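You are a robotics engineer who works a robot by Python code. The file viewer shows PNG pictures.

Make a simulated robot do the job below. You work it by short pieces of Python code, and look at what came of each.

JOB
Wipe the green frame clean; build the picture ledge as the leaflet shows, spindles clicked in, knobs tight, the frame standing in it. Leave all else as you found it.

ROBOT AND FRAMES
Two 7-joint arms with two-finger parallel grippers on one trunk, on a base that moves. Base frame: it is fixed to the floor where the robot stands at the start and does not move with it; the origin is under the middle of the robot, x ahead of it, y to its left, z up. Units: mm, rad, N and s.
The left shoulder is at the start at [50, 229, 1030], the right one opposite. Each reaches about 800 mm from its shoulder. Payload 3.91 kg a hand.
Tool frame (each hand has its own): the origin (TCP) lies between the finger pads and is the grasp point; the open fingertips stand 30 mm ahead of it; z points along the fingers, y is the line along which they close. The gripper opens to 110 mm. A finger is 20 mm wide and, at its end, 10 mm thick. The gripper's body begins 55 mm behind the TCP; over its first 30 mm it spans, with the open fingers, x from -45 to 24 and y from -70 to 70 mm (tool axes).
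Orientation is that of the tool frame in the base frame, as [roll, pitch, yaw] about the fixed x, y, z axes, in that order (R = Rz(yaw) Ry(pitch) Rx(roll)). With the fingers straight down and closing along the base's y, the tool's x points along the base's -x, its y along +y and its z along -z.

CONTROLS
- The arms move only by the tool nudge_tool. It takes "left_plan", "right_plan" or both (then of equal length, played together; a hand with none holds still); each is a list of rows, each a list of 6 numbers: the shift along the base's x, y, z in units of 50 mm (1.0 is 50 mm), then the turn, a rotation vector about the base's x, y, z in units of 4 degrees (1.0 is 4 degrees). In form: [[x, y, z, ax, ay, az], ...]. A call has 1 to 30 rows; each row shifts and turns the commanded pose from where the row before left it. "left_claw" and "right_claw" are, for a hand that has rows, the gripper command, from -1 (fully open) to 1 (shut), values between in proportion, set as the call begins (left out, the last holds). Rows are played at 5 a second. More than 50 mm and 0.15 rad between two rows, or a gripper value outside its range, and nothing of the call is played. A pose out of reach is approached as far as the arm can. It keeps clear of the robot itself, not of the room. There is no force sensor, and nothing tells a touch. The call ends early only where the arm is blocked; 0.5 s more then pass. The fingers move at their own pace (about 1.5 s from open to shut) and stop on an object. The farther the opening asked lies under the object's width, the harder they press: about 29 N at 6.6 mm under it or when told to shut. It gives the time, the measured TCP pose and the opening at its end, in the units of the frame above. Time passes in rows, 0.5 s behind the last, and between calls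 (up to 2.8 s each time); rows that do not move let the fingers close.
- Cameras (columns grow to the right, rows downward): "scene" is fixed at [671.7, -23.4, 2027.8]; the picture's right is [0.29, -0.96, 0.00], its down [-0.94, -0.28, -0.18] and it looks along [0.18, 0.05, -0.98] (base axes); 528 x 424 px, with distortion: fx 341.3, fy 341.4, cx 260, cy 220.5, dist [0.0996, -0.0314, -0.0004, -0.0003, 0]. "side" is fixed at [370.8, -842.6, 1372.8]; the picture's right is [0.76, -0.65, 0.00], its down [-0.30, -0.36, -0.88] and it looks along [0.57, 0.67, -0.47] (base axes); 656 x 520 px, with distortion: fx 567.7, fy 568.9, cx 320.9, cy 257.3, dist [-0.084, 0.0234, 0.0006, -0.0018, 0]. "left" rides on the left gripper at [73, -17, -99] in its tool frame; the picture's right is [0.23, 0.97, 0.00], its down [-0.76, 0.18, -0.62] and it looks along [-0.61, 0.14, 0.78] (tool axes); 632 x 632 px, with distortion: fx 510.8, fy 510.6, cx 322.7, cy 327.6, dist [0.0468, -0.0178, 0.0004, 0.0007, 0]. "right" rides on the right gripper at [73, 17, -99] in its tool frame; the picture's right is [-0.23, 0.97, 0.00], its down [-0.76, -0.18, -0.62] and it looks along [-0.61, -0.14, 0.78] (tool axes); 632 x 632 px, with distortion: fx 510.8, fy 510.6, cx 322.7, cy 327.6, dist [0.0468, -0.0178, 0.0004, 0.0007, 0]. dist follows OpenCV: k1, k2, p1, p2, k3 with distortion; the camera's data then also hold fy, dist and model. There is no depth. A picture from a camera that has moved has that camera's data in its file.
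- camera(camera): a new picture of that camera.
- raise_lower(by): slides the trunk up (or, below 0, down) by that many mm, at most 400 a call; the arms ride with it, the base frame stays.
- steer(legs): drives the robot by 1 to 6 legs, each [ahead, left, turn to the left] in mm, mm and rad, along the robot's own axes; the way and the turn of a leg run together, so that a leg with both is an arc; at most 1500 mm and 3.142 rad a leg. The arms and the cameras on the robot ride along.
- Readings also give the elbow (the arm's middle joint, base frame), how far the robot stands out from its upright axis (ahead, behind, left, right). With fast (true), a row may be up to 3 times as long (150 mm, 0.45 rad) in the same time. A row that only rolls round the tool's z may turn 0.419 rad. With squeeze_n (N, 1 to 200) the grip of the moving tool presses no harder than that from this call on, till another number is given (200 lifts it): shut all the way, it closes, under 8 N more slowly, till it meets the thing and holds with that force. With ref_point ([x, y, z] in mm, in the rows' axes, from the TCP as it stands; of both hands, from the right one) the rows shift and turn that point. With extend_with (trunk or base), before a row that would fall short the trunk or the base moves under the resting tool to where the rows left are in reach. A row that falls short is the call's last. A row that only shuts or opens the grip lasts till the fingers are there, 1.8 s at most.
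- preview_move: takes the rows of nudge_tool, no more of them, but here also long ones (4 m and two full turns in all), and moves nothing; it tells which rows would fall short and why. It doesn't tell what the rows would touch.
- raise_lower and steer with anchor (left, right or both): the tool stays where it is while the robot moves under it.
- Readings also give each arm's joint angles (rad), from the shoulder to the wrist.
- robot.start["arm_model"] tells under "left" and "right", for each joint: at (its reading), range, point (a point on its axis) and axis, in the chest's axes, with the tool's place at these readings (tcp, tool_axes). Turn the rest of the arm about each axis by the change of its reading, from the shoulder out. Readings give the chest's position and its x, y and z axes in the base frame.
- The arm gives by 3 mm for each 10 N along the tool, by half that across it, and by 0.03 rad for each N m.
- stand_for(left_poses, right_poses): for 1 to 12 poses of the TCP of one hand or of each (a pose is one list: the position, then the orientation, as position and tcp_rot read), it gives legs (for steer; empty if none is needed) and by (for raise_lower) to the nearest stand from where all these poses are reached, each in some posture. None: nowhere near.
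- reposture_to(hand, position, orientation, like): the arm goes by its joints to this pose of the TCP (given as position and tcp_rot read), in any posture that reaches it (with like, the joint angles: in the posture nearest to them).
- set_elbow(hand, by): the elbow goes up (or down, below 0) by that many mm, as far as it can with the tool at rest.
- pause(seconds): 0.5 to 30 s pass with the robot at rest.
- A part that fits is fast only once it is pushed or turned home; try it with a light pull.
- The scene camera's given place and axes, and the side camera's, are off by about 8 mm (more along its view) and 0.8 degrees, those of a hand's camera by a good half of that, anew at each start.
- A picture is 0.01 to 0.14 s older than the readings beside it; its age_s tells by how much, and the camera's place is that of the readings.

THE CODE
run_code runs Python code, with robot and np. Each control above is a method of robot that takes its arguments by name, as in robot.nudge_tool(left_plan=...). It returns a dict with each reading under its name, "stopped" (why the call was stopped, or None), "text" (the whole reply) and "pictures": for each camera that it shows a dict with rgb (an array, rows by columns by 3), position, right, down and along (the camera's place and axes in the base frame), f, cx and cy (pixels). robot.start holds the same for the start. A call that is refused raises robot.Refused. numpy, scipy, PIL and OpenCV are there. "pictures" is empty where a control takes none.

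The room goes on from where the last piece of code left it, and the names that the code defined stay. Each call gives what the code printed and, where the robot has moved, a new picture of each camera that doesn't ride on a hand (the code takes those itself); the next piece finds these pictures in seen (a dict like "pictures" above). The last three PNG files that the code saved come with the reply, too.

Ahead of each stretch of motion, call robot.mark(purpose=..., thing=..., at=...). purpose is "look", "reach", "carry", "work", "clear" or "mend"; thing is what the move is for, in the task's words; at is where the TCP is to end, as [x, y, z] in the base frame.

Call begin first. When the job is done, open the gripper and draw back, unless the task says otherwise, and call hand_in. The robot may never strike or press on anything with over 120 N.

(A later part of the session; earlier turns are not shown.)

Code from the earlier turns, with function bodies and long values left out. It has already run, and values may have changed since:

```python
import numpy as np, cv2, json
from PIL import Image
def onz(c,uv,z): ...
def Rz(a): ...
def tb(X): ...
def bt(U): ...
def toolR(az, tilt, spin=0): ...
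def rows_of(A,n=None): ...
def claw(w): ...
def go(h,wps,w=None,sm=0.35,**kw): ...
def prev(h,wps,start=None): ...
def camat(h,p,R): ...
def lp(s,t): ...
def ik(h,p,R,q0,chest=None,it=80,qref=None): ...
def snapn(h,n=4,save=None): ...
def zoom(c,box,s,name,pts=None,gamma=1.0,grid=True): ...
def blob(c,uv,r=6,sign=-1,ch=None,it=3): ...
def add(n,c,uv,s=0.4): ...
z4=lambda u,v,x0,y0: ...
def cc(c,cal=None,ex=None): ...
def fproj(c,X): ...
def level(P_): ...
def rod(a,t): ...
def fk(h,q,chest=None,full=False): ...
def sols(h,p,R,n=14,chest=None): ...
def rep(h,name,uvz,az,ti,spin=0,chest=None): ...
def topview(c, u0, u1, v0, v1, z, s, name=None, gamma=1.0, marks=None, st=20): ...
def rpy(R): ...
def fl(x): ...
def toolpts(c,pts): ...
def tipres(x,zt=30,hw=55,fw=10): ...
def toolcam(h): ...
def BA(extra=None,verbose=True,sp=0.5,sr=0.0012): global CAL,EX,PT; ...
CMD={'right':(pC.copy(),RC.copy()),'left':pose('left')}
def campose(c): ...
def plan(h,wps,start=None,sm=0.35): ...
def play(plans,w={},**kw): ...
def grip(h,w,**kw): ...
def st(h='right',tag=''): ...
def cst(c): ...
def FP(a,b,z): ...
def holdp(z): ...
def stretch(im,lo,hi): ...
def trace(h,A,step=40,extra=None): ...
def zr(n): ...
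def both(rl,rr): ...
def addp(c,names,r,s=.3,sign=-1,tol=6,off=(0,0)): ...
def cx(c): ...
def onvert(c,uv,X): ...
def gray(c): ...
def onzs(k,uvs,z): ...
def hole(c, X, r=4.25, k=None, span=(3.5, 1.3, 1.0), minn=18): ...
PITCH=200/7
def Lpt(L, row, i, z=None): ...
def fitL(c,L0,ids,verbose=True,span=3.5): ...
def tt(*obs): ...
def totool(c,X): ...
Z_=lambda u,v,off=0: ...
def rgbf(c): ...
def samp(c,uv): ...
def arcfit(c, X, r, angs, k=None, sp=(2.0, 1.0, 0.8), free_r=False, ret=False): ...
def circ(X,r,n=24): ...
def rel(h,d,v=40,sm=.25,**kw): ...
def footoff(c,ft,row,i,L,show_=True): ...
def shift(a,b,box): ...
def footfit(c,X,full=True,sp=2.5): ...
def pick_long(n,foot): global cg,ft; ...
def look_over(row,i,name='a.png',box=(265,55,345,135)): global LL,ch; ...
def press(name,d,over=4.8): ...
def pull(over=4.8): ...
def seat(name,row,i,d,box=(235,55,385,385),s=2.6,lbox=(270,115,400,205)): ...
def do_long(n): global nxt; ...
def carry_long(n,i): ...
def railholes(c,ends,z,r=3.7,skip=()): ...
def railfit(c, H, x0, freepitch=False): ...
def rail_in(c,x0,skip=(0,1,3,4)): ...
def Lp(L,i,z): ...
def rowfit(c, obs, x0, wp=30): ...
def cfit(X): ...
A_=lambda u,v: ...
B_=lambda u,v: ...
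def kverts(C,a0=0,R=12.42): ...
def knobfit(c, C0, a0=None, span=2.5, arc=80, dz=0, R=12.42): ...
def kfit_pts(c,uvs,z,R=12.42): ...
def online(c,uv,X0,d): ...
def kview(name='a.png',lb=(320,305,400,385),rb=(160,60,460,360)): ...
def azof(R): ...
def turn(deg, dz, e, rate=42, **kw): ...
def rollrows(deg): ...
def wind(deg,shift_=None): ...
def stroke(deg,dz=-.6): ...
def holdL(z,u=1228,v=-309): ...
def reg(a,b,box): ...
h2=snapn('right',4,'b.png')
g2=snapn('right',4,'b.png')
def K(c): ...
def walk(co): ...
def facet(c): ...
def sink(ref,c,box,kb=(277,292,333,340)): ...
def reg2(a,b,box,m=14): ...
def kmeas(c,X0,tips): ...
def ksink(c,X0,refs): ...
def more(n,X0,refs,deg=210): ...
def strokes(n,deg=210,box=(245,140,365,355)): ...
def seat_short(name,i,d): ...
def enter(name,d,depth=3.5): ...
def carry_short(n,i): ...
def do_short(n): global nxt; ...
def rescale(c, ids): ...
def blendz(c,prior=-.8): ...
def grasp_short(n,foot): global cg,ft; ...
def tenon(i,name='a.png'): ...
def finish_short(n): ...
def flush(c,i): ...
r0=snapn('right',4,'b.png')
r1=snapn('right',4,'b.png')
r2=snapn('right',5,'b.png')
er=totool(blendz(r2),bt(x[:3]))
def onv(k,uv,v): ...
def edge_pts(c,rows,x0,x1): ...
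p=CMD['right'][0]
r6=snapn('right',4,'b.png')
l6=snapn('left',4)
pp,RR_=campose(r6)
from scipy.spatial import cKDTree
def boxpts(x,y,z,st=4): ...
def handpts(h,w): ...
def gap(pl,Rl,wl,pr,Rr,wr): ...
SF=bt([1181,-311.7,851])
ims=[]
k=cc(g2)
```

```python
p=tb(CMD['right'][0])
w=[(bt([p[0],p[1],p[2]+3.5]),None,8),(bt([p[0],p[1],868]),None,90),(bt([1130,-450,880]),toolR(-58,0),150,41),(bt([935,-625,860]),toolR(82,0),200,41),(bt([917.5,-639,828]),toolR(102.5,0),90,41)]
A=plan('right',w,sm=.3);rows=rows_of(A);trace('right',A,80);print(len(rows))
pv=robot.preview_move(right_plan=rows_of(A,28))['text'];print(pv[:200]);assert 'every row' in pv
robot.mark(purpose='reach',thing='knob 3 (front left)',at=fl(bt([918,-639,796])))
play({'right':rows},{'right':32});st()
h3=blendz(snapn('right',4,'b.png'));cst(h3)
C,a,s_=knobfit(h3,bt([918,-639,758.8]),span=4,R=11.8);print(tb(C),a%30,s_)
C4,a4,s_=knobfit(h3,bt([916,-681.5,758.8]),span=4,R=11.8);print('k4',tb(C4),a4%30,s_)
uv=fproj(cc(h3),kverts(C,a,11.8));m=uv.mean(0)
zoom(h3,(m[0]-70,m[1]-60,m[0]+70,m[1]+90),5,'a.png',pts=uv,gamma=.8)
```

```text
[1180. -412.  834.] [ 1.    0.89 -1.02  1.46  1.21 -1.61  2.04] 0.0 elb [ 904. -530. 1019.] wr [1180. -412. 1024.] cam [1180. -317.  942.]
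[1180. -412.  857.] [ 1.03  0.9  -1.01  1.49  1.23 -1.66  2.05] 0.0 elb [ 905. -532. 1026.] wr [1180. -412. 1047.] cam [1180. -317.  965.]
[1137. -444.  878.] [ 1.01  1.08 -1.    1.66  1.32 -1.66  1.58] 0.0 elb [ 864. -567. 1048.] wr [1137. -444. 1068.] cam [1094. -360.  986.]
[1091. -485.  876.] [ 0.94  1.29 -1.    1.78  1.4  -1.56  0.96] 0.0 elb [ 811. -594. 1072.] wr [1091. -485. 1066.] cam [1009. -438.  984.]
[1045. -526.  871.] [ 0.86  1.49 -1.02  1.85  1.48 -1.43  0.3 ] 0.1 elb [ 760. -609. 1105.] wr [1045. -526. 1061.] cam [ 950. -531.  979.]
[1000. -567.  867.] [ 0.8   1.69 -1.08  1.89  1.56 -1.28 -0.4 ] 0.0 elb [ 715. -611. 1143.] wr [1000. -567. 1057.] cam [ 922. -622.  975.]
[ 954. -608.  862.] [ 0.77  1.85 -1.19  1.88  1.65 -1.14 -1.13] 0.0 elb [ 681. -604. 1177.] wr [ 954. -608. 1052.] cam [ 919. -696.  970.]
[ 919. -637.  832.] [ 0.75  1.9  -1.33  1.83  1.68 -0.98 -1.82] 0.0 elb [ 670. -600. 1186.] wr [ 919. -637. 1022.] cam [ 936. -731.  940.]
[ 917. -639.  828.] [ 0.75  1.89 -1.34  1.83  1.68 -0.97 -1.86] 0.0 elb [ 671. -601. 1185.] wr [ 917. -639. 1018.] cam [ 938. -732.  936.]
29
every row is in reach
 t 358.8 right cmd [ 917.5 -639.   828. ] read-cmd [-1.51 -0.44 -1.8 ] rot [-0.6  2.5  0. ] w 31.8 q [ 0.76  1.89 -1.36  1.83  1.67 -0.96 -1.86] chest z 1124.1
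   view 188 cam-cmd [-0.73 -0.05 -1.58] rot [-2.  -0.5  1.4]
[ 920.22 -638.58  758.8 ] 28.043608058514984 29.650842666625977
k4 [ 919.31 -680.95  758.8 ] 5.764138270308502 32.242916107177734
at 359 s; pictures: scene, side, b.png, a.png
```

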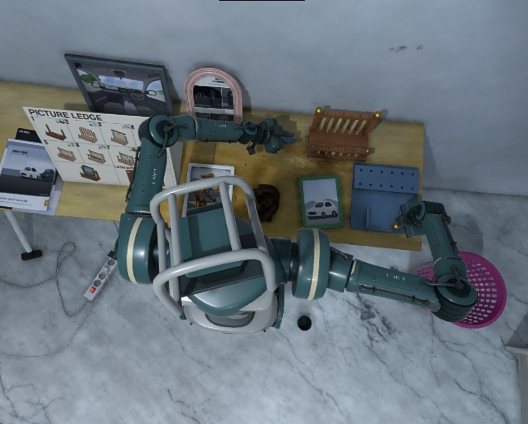

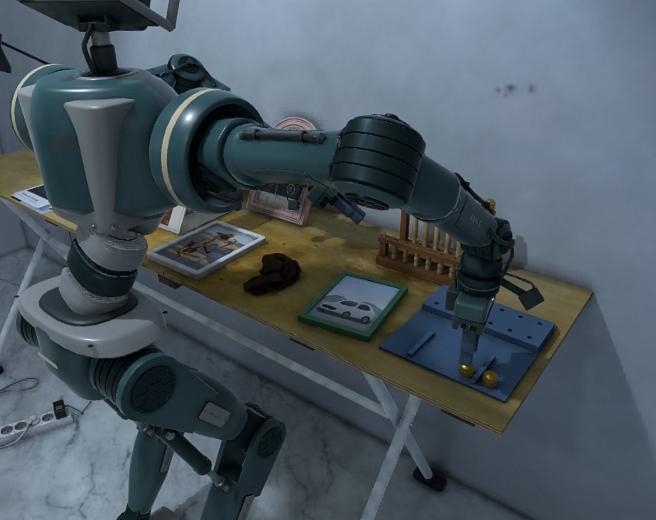

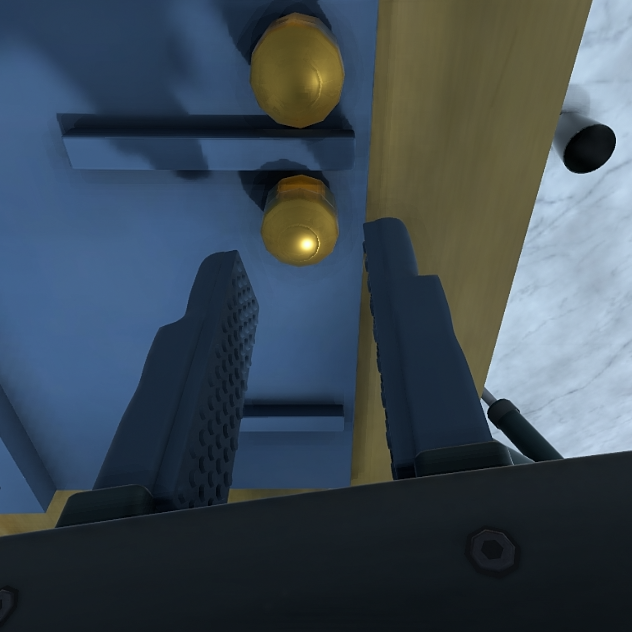

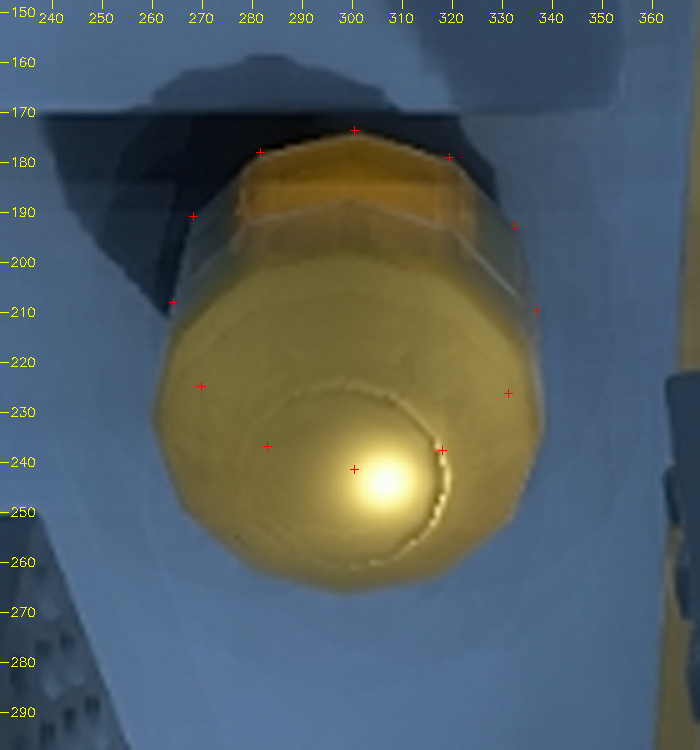

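```python
print('batten',tb(onzs(cc(h3),[(354,167.5),(250,169.7),(73,169)],762)))
g=bt([920.6,-638.6,796.2])
go('right',[(bt([920.6,-638.6,815]),toolR(103,0),50),(g,None,50)],sm=.25);st()
grip('right',0);st()
g3=blendz(snapn('right',4,'b.png'));cst(g3)
C,a,s_=knobfit(g3,bt([920.2,-638.6,758.8]),span=2.5,arc=55,R=11.8);ek=totool(g3,C);print(tb(C),a,s_,'tool',ek)
uv=fproj(cc(g3),kverts(C,a,11.8));m=uv.mean(0)
zoom(g3,(m[0]-70,m[1]-60,m[0]+70,m[1]+90),5,'a.png',pts=uv,gamma=.8)
```

```text
batten [[ 903.45 -653.37  762.  ]
 [ 934.9  -652.91  762.  ]
 [ 987.91 -653.15  762.  ]]
 t 360.2 right cmd [ 920.6 -638.6  796.2] read-cmd [ 0.31 -1.25 -0.5 ] rot [ 0.1 -0.6  2.3] w 31.8 q [ 0.73  1.82 -1.4   1.78  1.64 -0.9  -1.85] chest z 1124.1
 t 360.8 right cmd [ 920.6 -638.6  796.2] read-cmd [ 0.09 -1.31 -0.5 ] rot [ 0.1 -0.6  2.3] w 22.5 q [ 0.73  1.82 -1.4   1.78  1.64 -0.9  -1.85] chest z 1124.1
   view 189 cam-cmd [-0.4   0.33 -1.19] rot [-2.4 -2.9  2.8]
[ 920.47 -637.49  758.8 ] 25.591139163791556 34.97072219848633 tool [-0.81 -0.36 36.21]
at 361 s; pictures: scene, side, b.png, a.png
```

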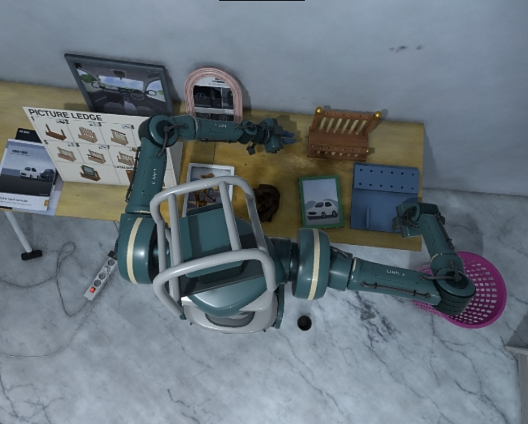

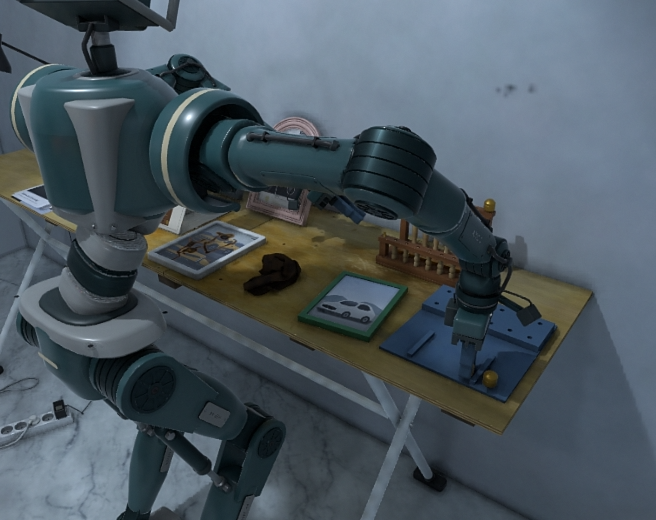

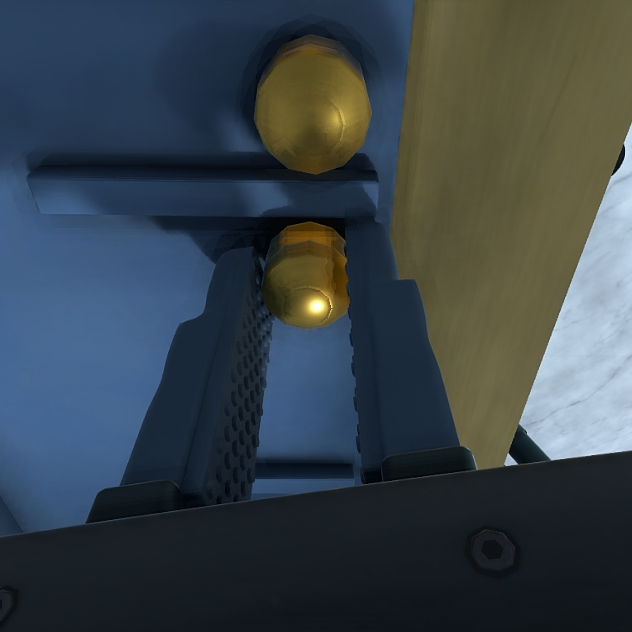

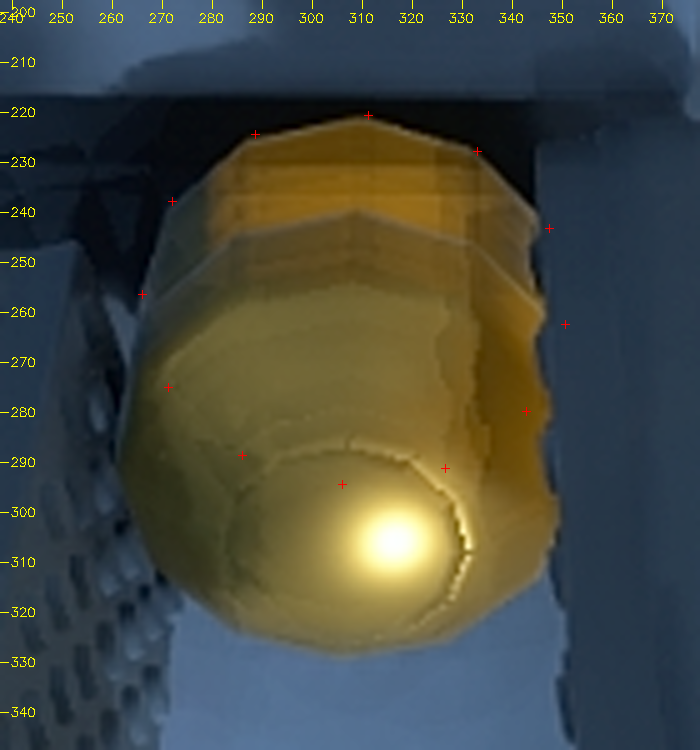

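```python
S=np.array([1180.3,-311.6,826]);Rk=toolR(140,0);t=bt([S[0],S[1],876.5])-Rk[:,0]*8
p=tb(CMD['right'][0])
w=[(bt([p[0],p[1],820]),None,80),(bt([955,-595,880]),toolR(110,0),200,41),(bt([1150,-335,895]),toolR(138,0),230,41),(t+[0,0,12],Rk,120,41),(t,None,45)]
A=plan('right',w,sm=.3);rows=rows_of(A);pv=robot.preview_move(right_plan=rows)['text'];print(len(rows),pv[:300]);assert 'every row' in pv
robot.mark(purpose='carry',thing='knob 3 (front left)',at=fl(bt([S[0],S[1],858])))
r=play({'right':rows});st()
v5=blendz(snapn('right',4,'b.png'));cst(v5);l7=snapn('left',4)
pk,Rq=campose(v5);Ck=pk+Rq@ek
uv=np.vstack([fproj(cc(v5),[bt(S),bt([S[0],S[1],814])]),fproj(cc(v5),circ(Ck,11.8,12))])
zoom(v5,(250,160,370,280),7,'a.png',pts=uv,gamma=.7);zoom(l7,(140,190,290,360),6,'c.png',gamma=.6)
```

```text
16 every row is in reach
 t 364.3 right cmd [1174.17 -306.46  876.5 ] read-cmd [-0.98  0.92 -2.  ] rot [-2.3 -3.3 -4.5] w 22.5 q [ 1.12  0.74 -1.1   1.6   1.24 -1.72 -1.68] chest z 1122.9
   view 190 cam-cmd [-0.66  1.09 -1.22] rot [-0.1 -3.6 -5.6]
at 364 s; pictures: scene, side, b.png, a.png, c.png
```

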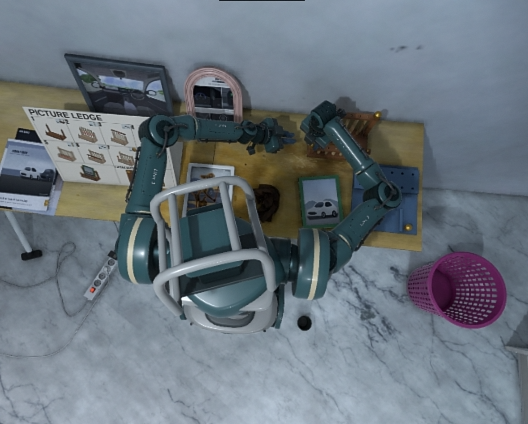

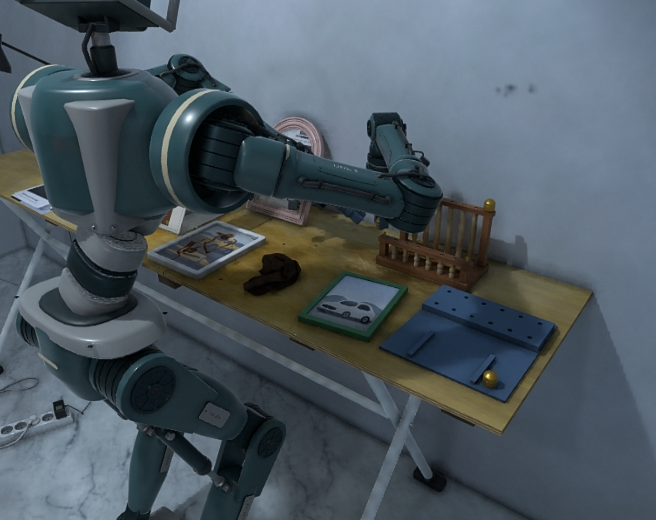

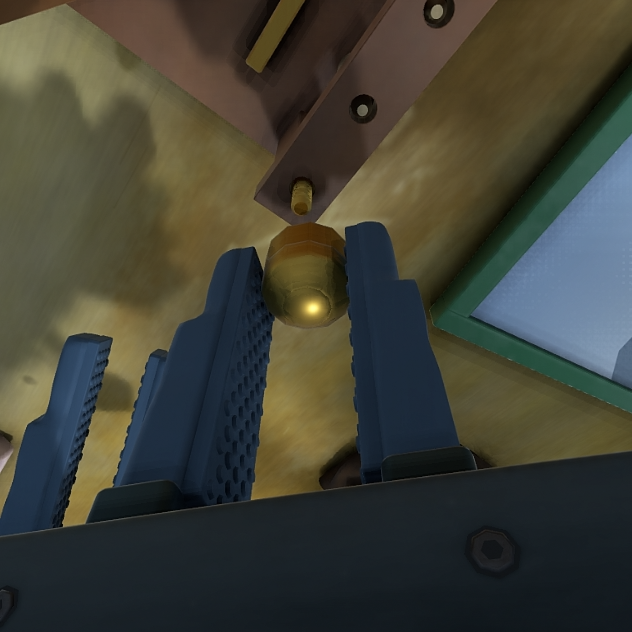

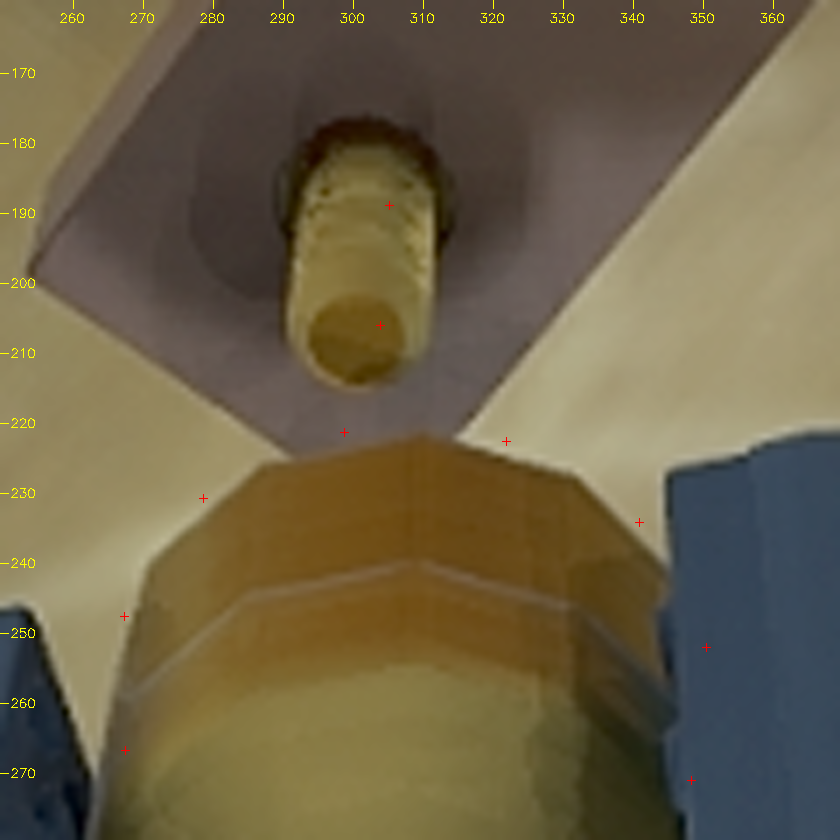

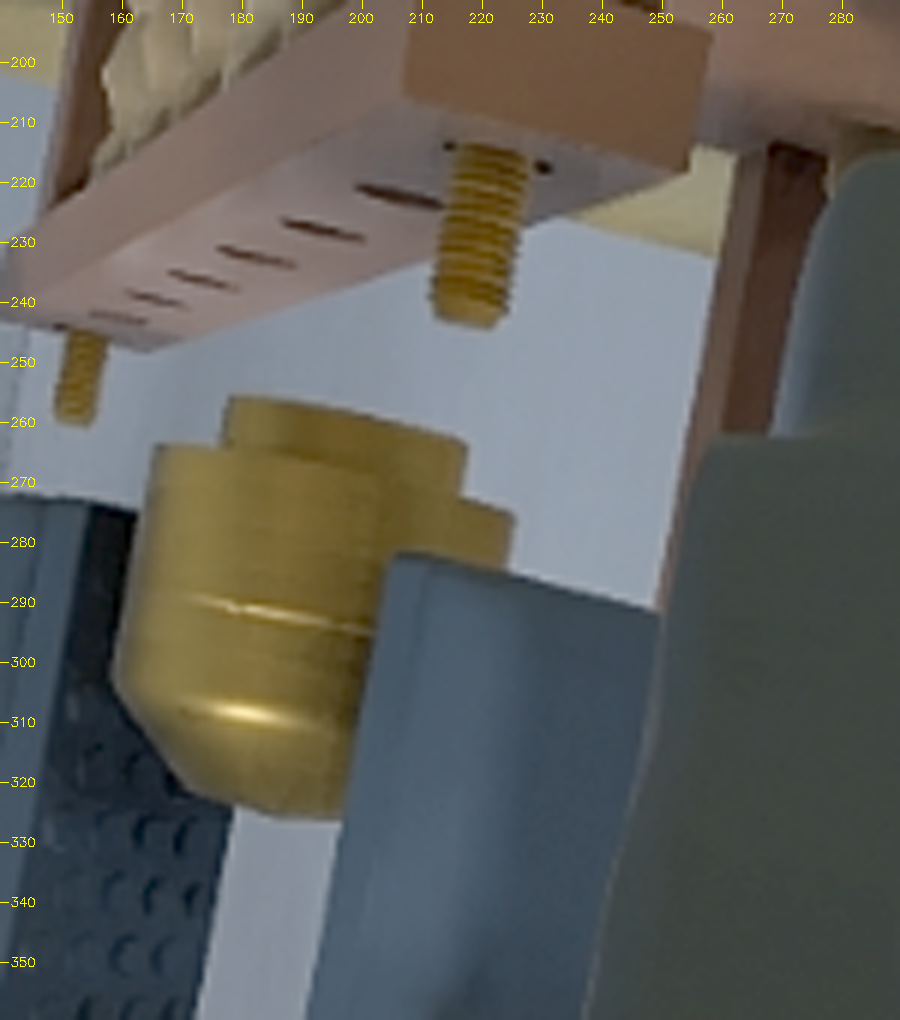

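```python
k=cc(v5);kl=cc(l7)
f=arcfit(v5,onz(k,(300.5,208.2),825.8),1.95,np.linspace(-180,170,36),free_r=True,sp=(.7,.6,.5));St=f[0]
C_,a_,s_=knobfit(v5,Ck,span=1,arc=55,R=11.8);ek=totool(v5,C_);d=tb(St-C_);print('stud',tb(St),'knob',tb(C_),ek,'needed',d)
sl=onv(kl,(217.3,242.5),-311.6);kn=onv(kl,(197.7,259.5),-311.6-d[1]);print('left: stud',sl,'collar',kn,'needed',sl-kn)
Hs=[hole(v5,onz(k,uv,814),r=3.75)[0] for uv in ((363,108),(438.5,13))];print(tb(np.array(Hs)),np.linalg.norm(Hs[0]-Hs[1]))
rel_=St-Hs[0]
p=CMD['right'][0];d=np.array([(d[0]+(sl-kn)[0])/2,d[1],(sl-kn)[2]+2.2]);print(d)
go('right',[(p+bt([d[0],d[1],d[2]+3.5]),None,18),(p+bt(d),None,12)],sm=.2);st()
v6=blendz(snapn('right',4,'b.png'));cst(v6);l8=snapn('left',4)
zoom(l8,(160,200,280,320),8,'c.png',gamma=.6)
k=cc(v6);H2=[hole(v6,X,r=3.75) for X in Hs];pk,Rq=campose(v6);print('needed now',tb(H2[0][0]+rel_-(pk+Rq@ek)),[tb(h[0]) for h in H2 if h])
```

```text
stud [1180.63 -310.43  825.8 ] knob [1172.84 -304.53  839.07] [-1.15 -0.12 36.2 ] needed [  7.79  -5.89 -13.27]
left: stud [1181.43 -311.6   826.53] collar [1173.66 -305.71  835.54] needed [ 7.77 -5.89 -9.01]
[[1180.85 -339.74  814.  ]
 [1180.53 -368.37  814.  ]] 28.631872297082413
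[ 7.78 -5.89 -6.81]
 t 365.8 right cmd [1181.95 -312.35  869.69] read-cmd [-2.47  0.2  -0.79] rot [-2.3 -3.3 -6.5] w 22.5 q [ 1.11  0.73 -1.11  1.56  1.23 -1.7  -1.71] chest z 1122.9
   view 192 cam-cmd [-1.27  1.1  -0.77] rot [ 0.5 -6.3 -5.1]
needed now [ 0.15  0.57 -6.91] [array([1180.48, -339.14,  814.  ]), array([1180.22, -367.93,  814.  ])]
at 366 s; pictures: scene, side, b.png, c.png
```

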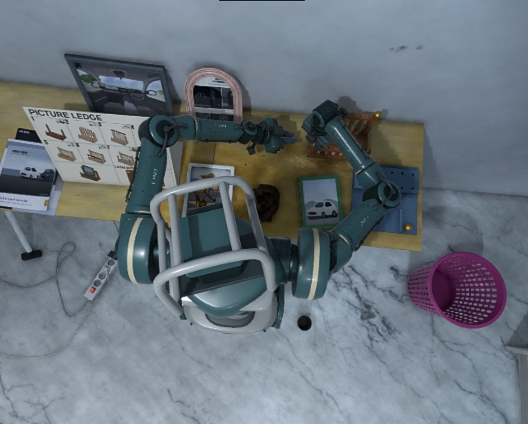

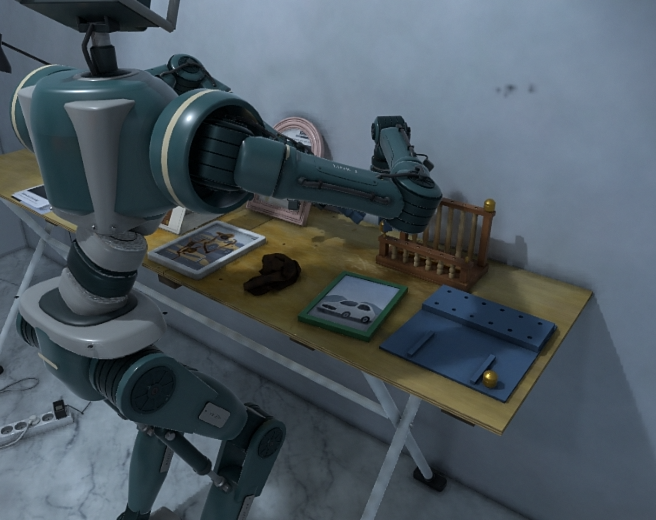

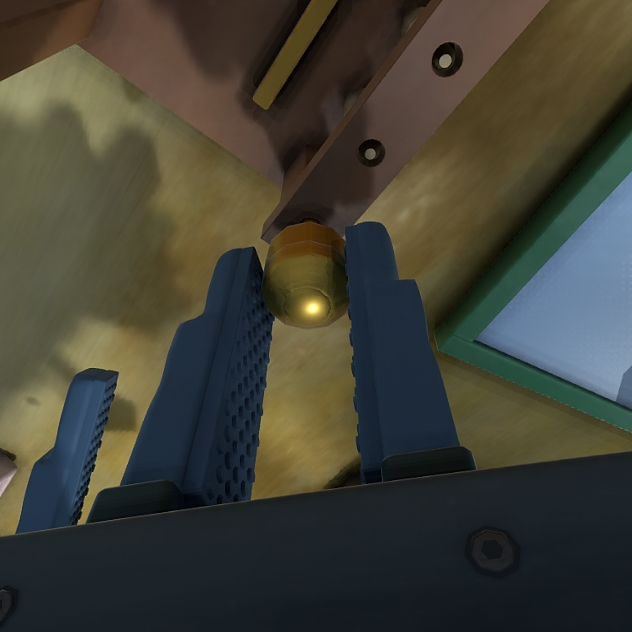

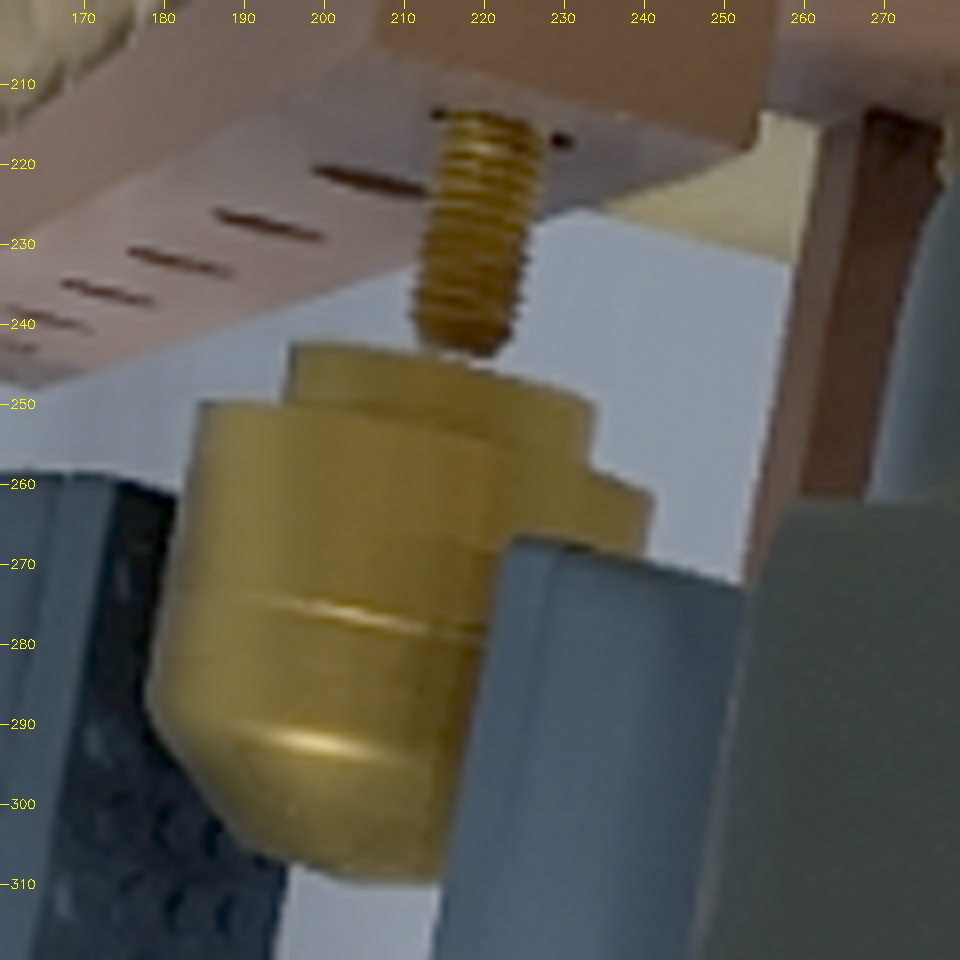

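```python
p=CMD['right'][0]
go('right',[(p+bt([.45,.45,-.4]),None,4),(p+bt([.45,.45,-6]),None,12)],sm=.2);st()
v7=snapn('right',3);cst(v7);l9=snapn('left',3)
zoom(l9,(160,200,280,320),6,'c.png',gamma=.6)
dz=(v7['tcp'][2]+campose(v7)[0][2])/2-CMD['right'][0][2];print(dz)
if dz<.9:
    robot.mark(purpose='work',thing='knob 3 (front left)',at=fl(CMD['right'][0]+[0,0,-5.5]))
    play({'right':[[0,0,-3/50,0,0,0],[0,0,-2.5/50,0,0,0]]+rollrows(-252)});st()
    s1=snapn('right',4,'b.png');cst(s1);l10=snapn('left',3);zoom(l10,(160,180,280,300),6,'a.png',gamma=.6);SS=[s1]
```

```text
t 367.0 right cmd [1182.4  -311.9   863.69] read-cmd [-1.27 -0.18  2.61] rot [-1.9 -6.3 -3.5] w 22.5 q [ 1.11  0.73 -1.11  1.55  1.22 -1.7  -1.71] chest z 1123.0
   view 194 cam-cmd [ 1.32 -1.3   2.37] rot [-2.7 -8.6 -4.8]
2.4899309749554277
at 367 s; pictures: scene, side, c.png
```

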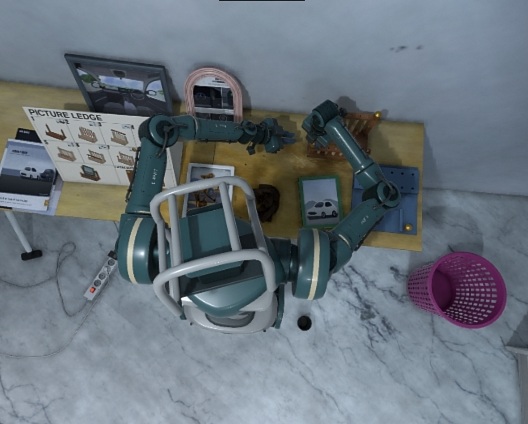

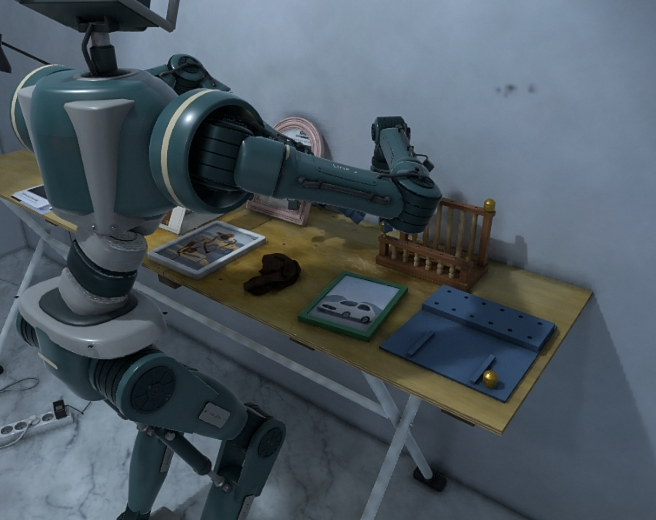

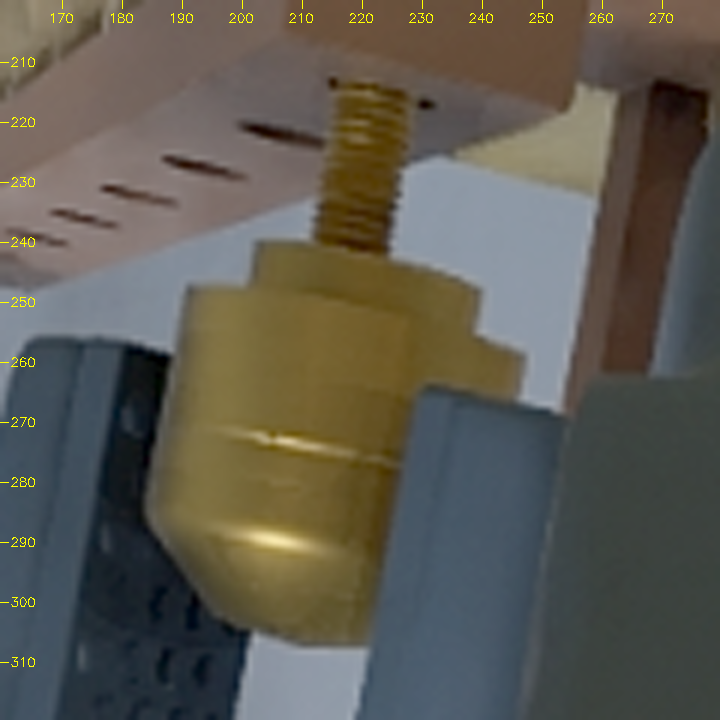

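```python
def koff(c,Hs=None,rel0=None):
    k=cc(c);X=[hole(c,X_,r=3.75)[0] for X_ in Hs];sp=np.linalg.norm(X[0]-X[1]);dz=(k['position'][2]-814)*(PITCH/sp-1)
    c=dict(c,position=np.array(c['position'])+[0,0,dz]);X=[hole(c,X_,r=3.75)[0] for X_ in Hs];pk,Rq=campose(c);Ck=pk+Rq@ek
    C_,a_,s_=knobfit(c,Ck,span=1,arc=55,R=11.8)
    return c,X,C_,dz
for c in (v5,v6,v7):
    c_,X,C_,dz=koff(c,Hs)
    if c is v5:
        St=arcfit(c_,onz(cc(c_),(300.5,208.2),825.8),1.95,np.linspace(-180,170,36),free_r=True,sp=(.7,.6,.5))[0];rel_=St-X[0];print('rel',tb(rel_))
    nd=X[0]+rel_-C_;print(c['id'],'dz %.2f'%dz,'needed',tb(nd),'in tool',nd@campose(c)[1],'knob in tool',totool(c_,C_))
Image.fromarray(np.hstack([zoom(c,(250,190,370,340),5,None,gamma=.6) for c in (v6,v7)])).save('a.png')
```

```text
rel [-0.21 29.24 11.8 ]
190 dz -0.31 needed [  7.84  -6.13 -12.96] in tool [ 9.9  -0.37 12.99] knob in tool [-1.21 -0.22 36.2 ]
192 dz -1.10 needed [ 0.04  0.13 -5.81] in tool [-0.08 -0.1   5.81] knob in tool [-0.91 -0.48 36.21]
194 dz 0.22 needed [-1.96 -0.05 -4.27] in tool [-1.5   1.32  4.25] knob in tool [-0.81 -0.55 36.21]
at 367 s; pictures: a.png
```

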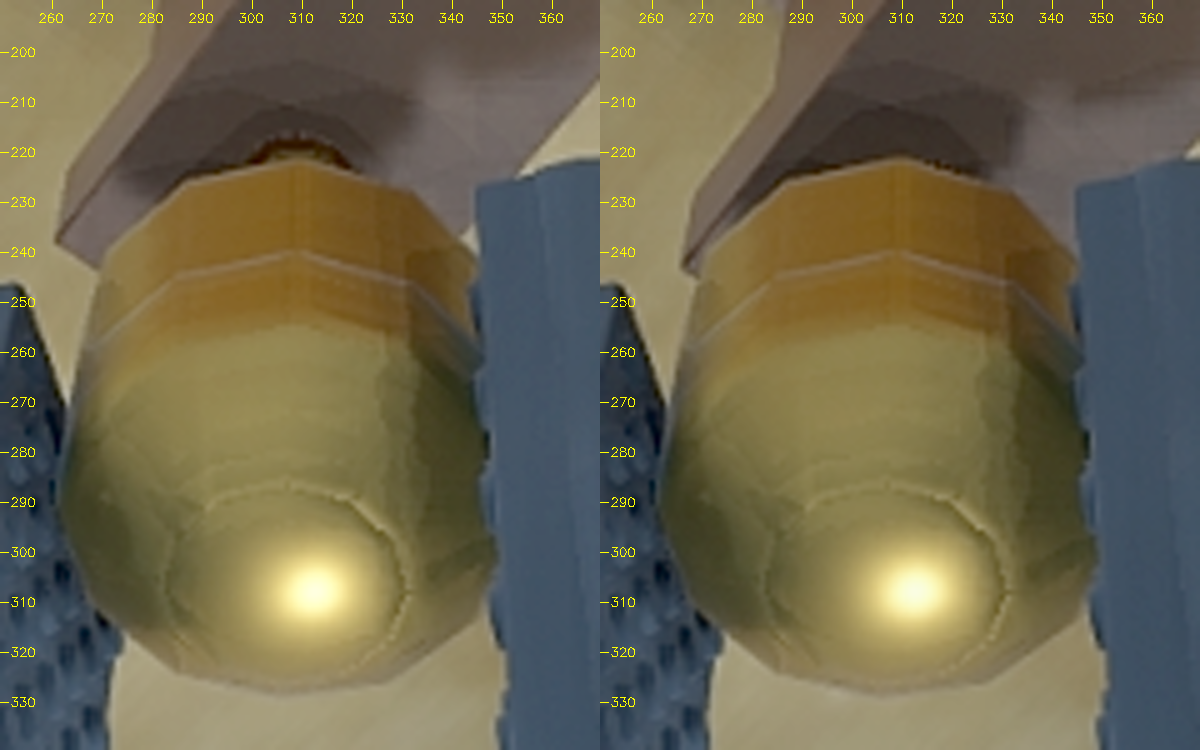

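```python
p=CMD['right'][0]
robot.mark(purpose='mend',thing='knob 3 (front left)',at=fl(p+bt([-1.8,0,-1.5])))
go('right',[(p+bt([-.6,0,1.7]),None,8),(p+bt([-2.3,0,1.7]),None,4),(p+bt([-1.8,0,-1.5]),None,9)],sm=.15);st()
v7=snapn('right',3);cst(v7);l9=snapn('left',3)
zoom(l9,(160,200,280,320),6,'c.png',gamma=.6)
dz=(v7['tcp'][2]+campose(v7)[0][2])/2-CMD['right'][0][2];print(dz)
c_,X,C_,_=koff(v7,Hs);print('needed',tb(X[0]+rel_-C_))
```

```text
t 368.4 right cmd [1180.6  -311.9   862.19] read-cmd [ 0.78 -0.95 -0.89] rot [-2.1 -3.4 -5.5] w 22.5 q [ 1.1   0.73 -1.11  1.56  1.22 -1.69 -1.71] chest z 1122.9
   view 196 cam-cmd [ 1.04  1.01 -2.4 ] rot [-1.2 -5.4 -5.6]
-1.6427050980546483
needed [-0.11  0.07  1.49]
at 368 s; pictures: scene, side, c.png
```

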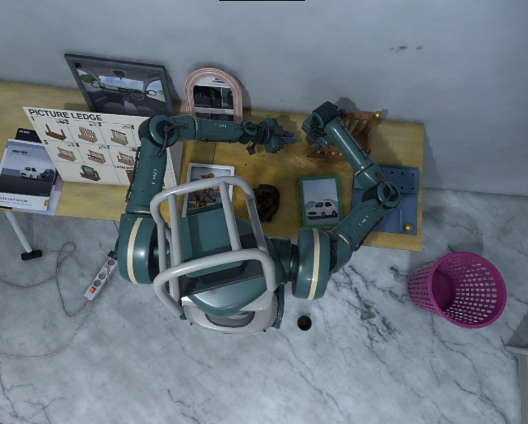

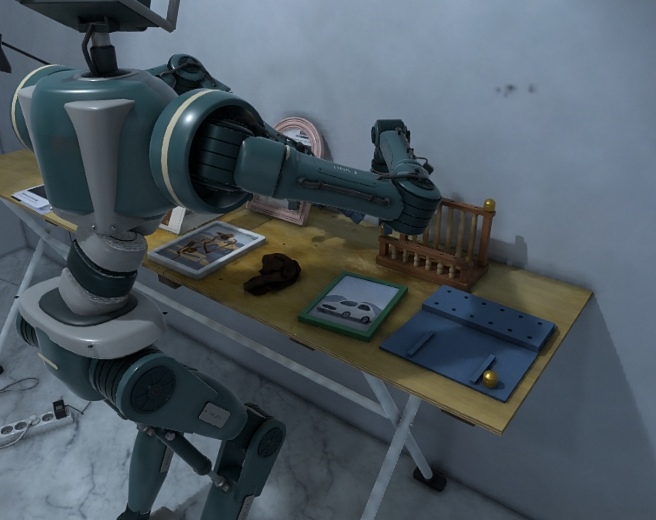

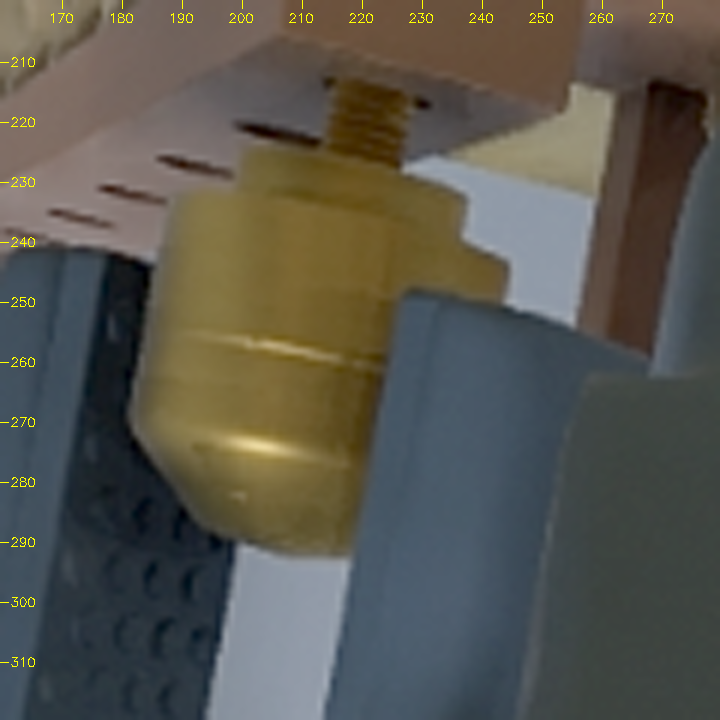

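```python
rows=[[0,0,-2/50,0,0,0],[0,0,-1.7/50,0,0,0]]+rollrows(-252)
pv=robot.preview_move(right_plan=rows)['text'];print(pv[:300]);assert 'every row' in pv
robot.mark(purpose='work',thing='knob 3 (front left)',at=fl(CMD['right'][0]+[0,0,-3.7]))
play({'right':rows});st()
s1=snapn('right',4,'b.png');cst(s1);l10=snapn('left',3);zoom(l10,(160,180,280,300),6,'a.png',gamma=.6);SS=[s1];LS=[l10]
```

```text
every row is in reach
 t 371.8 right cmd [1180.6  -311.9   858.49] read-cmd [-1.56  1.58 -0.19] rot [ 4.4 -2.4 -3.4] w 22.5 q [ 0.9   0.62 -0.79  1.55  1.01 -1.85  2.59] chest z 1125.7
   view 198 cam-cmd [-1.9   1.61 -1.21] rot [ 6.6  1.9 -3.3]
at 372 s; pictures: scene, side, b.png, a.png
```

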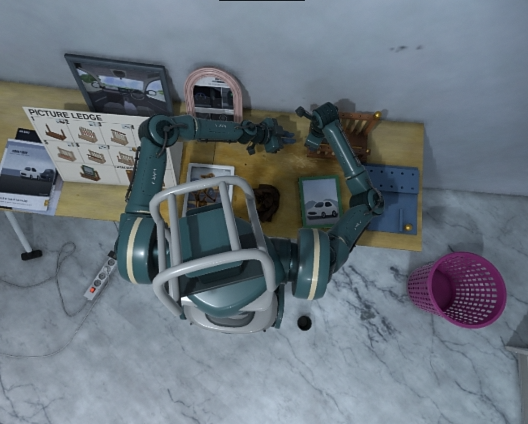

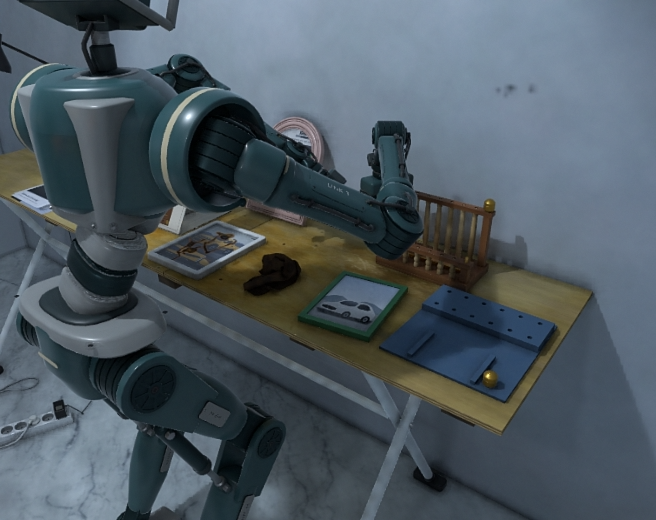

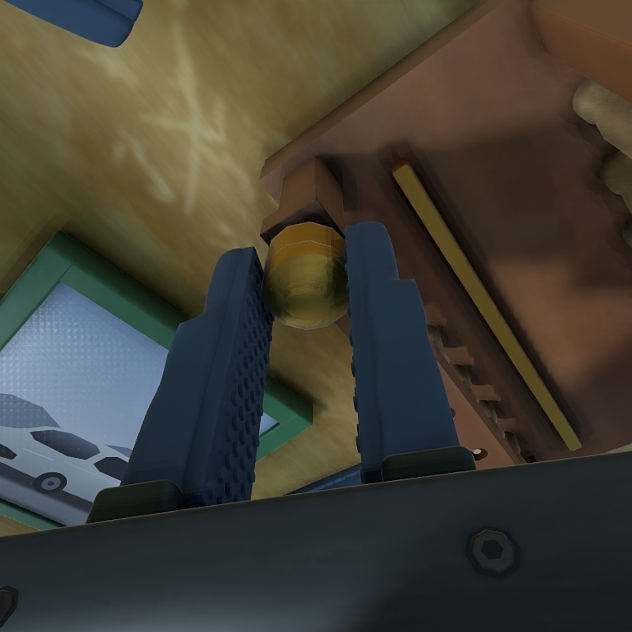

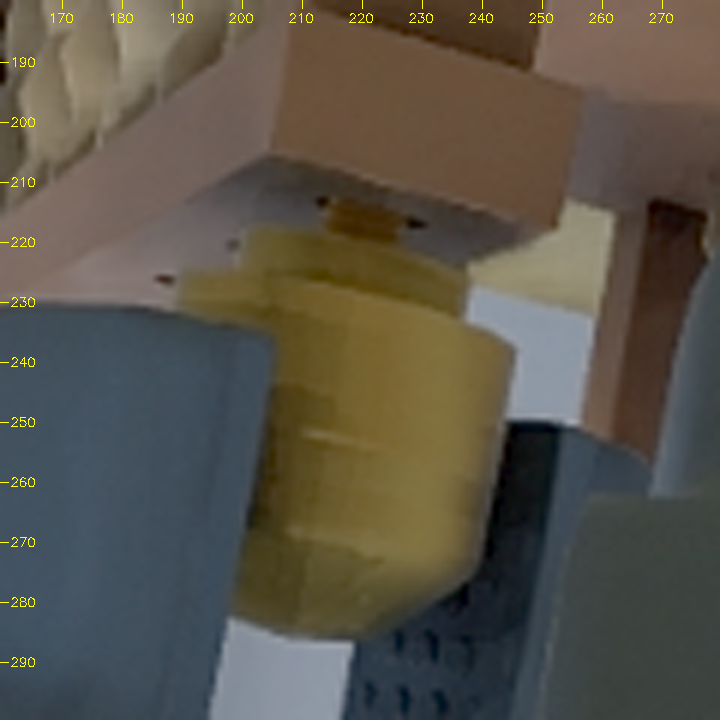

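```python
for j in range(3):
    wind(252,[0,0,-5.5] if j==0 else [0,0,.6]);stroke(252,-.6);st();LS.append(snapn('left',3))
s1=snapn('right',4,'b.png');SS.append(s1)
Image.fromarray(np.hstack([zoom(c,(180,195,260,255),6,None,gamma=.6) for c in LS])).save('a.png')
```

```text
t 378.9 right cmd [1180.6  -311.9   852.39] read-cmd [-0.11  1.68 -1.39] rot [-0.2 -0.5 -3.4] w 22.9 q [ 0.89  0.62 -0.8   1.54  1.   -1.84  2.59] chest z 1124.0
 t 386.0 right cmd [1180.6  -311.9   852.39] read-cmd [-0.15  0.98 -1.09] rot [ 0.9 -3.2 -1.4] w 22.1 q [ 0.9   0.63 -0.81  1.55  1.01 -1.83  2.59] chest z 1123.6
 t 393.3 right cmd [1180.6  -311.9   852.39] read-cmd [ 0.45  0.44 -0.89] rot [-3.2 -2.6 -2.4] w 22.7 q [ 0.9   0.62 -0.81  1.55  1.01 -1.84  2.6 ] chest z 1121.9
at 393 s; pictures: scene, side, b.png, a.png
```

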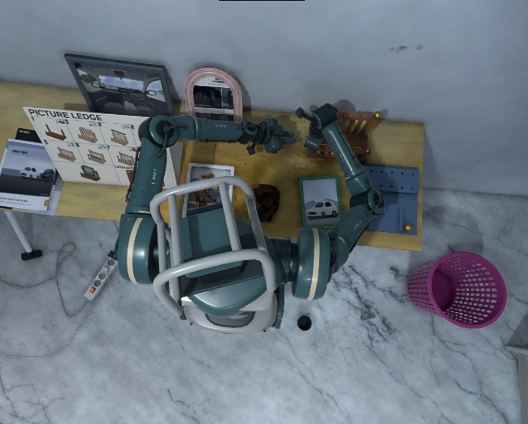

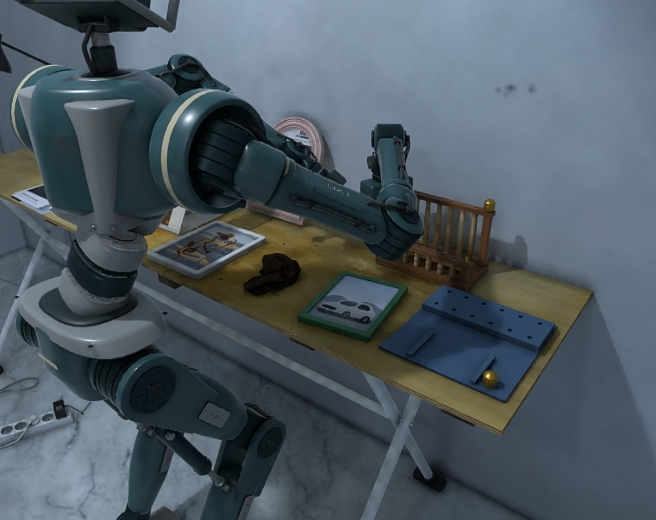

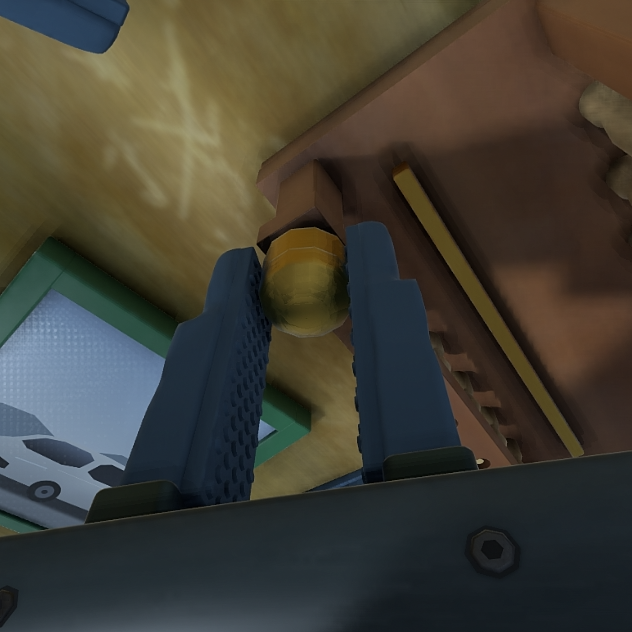

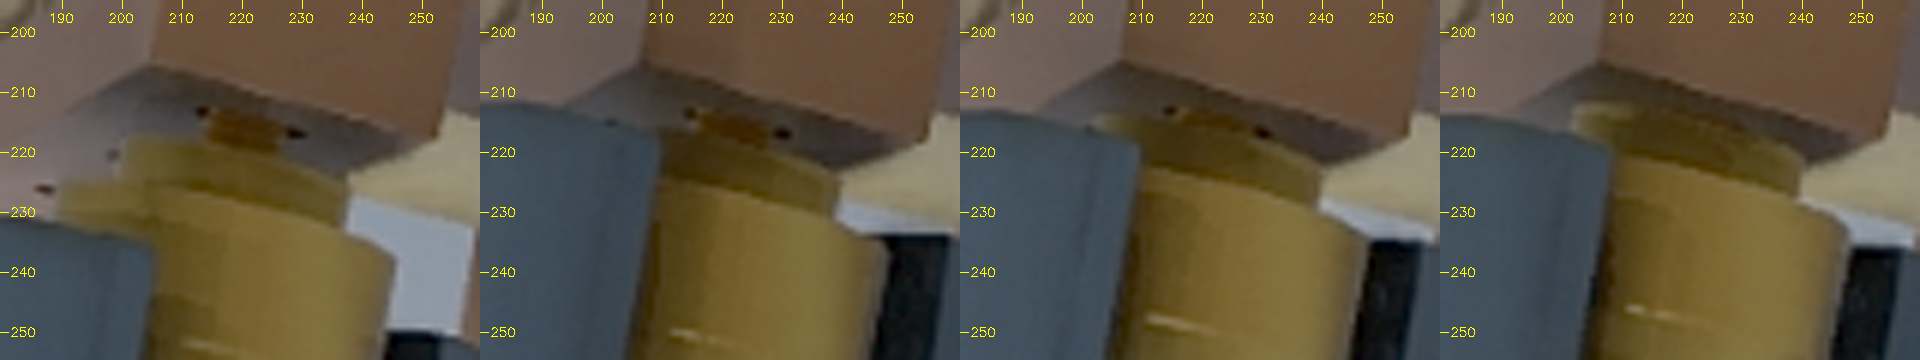

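```python
wind(252,[0,0,.6]);stroke(165,-.6);st();LS.append(snapn('left',3))
Image.fromarray(np.hstack([zoom(c,(180,195,260,255),8,None,gamma=.6) for c in LS[-2:]])).save('a.png')
RH3=toolR(-76,53);pl=bt([1247,-305.5,767.8-4.2])-RH3@np.array([10,0,30.])
wl=[(pl+bt([-8,22,30]),RH3,75),(pl+[0,0,12],None,45),(pl,None,20)]
rl=rows_of(plan('left',wl,sm=.3));rr=zr(2)+rollrows(160)
rl=zr(3)+rl;print(len(rl),len(rr),tb(pl))
a,b=both(rl,rr);print(robot.preview_move(left_plan=a,right_plan=b)['text'][:400])
a,b=both(rl,rr+zr(max(0,len(rl)-len(rr)))+rollrows(-85));print(robot.preview_move(left_plan=a,right_plan=b)['text'][:400])
print([(az,)+gap(pl+[0,0,5],RH3,2,CMD['right'][0],toolR(az,0),32) for az in (135,120,90,60,50)])
trace('left',plan('left',wl,sm=.3),60)
```

```text
t 399.6 right cmd [1180.6  -311.9   852.39] read-cmd [-0.61 -0.25 -0.59] rot [ 5.  -0.1  2.1] w 22.7 q [ 1.01  0.69 -0.99  1.55  1.14 -1.74  1.13] chest z 1121.7
16 10 [1242.66 -288.09  789.64]
every row is in reach
every row is in reach
[(135, 13, 'body', 'finger'), (120, 16, 'motor', 'finger'), (90, 24, 'motor', 'finger'), (60, 23, 'body', 'finger'), (50, 19, 'body', 'finger')]
[1192. -215.  850.] [ 1.67  0.02 -2.28  1.34  0.34  0.06  1.5 ] 0.0 elb [1034.  146. 1141.] wr [1145.  -71.  964.] cam [1148.  -79.  839.]
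[1212. -239.  836.] [ 1.62 -0.1  -2.33  1.12  0.35  0.19  1.52] 0.1 elb [1032.  111. 1123.] wr [1169.  -93.  950.] cam [1172. -101.  825.]
[1235. -268.  818.] [ 1.51 -0.27 -2.42  0.76  0.35  0.39  1.58] 0.0 elb [1019.   62. 1088.] wr [1198. -121.  932.] cam [1200. -129.  807.]
[1242. -287.  802.] [ 1.39 -0.38 -2.5   0.49  0.33  0.49  1.65] 0.0 elb [1001.   31. 1055.] wr [1205. -140.  916.] cam [1208. -148.  791.]
[1243. -288.  790.] [ 1.31 -0.38 -2.38  0.4   0.12  0.52  1.71] 0.1 elb [ 993.   28. 1034.] wr [1206. -141.  905.] cam [1208. -149.  779.]
[1243. -288.  790.] [ 1.3  -0.38 -2.37  0.39  0.11  0.53  1.71] 0.1 elb [ 993.   28. 1033.] wr [1206. -141.  904.] cam [1208. -149.  779.]
at 400 s; pictures: scene, side, a.png
```

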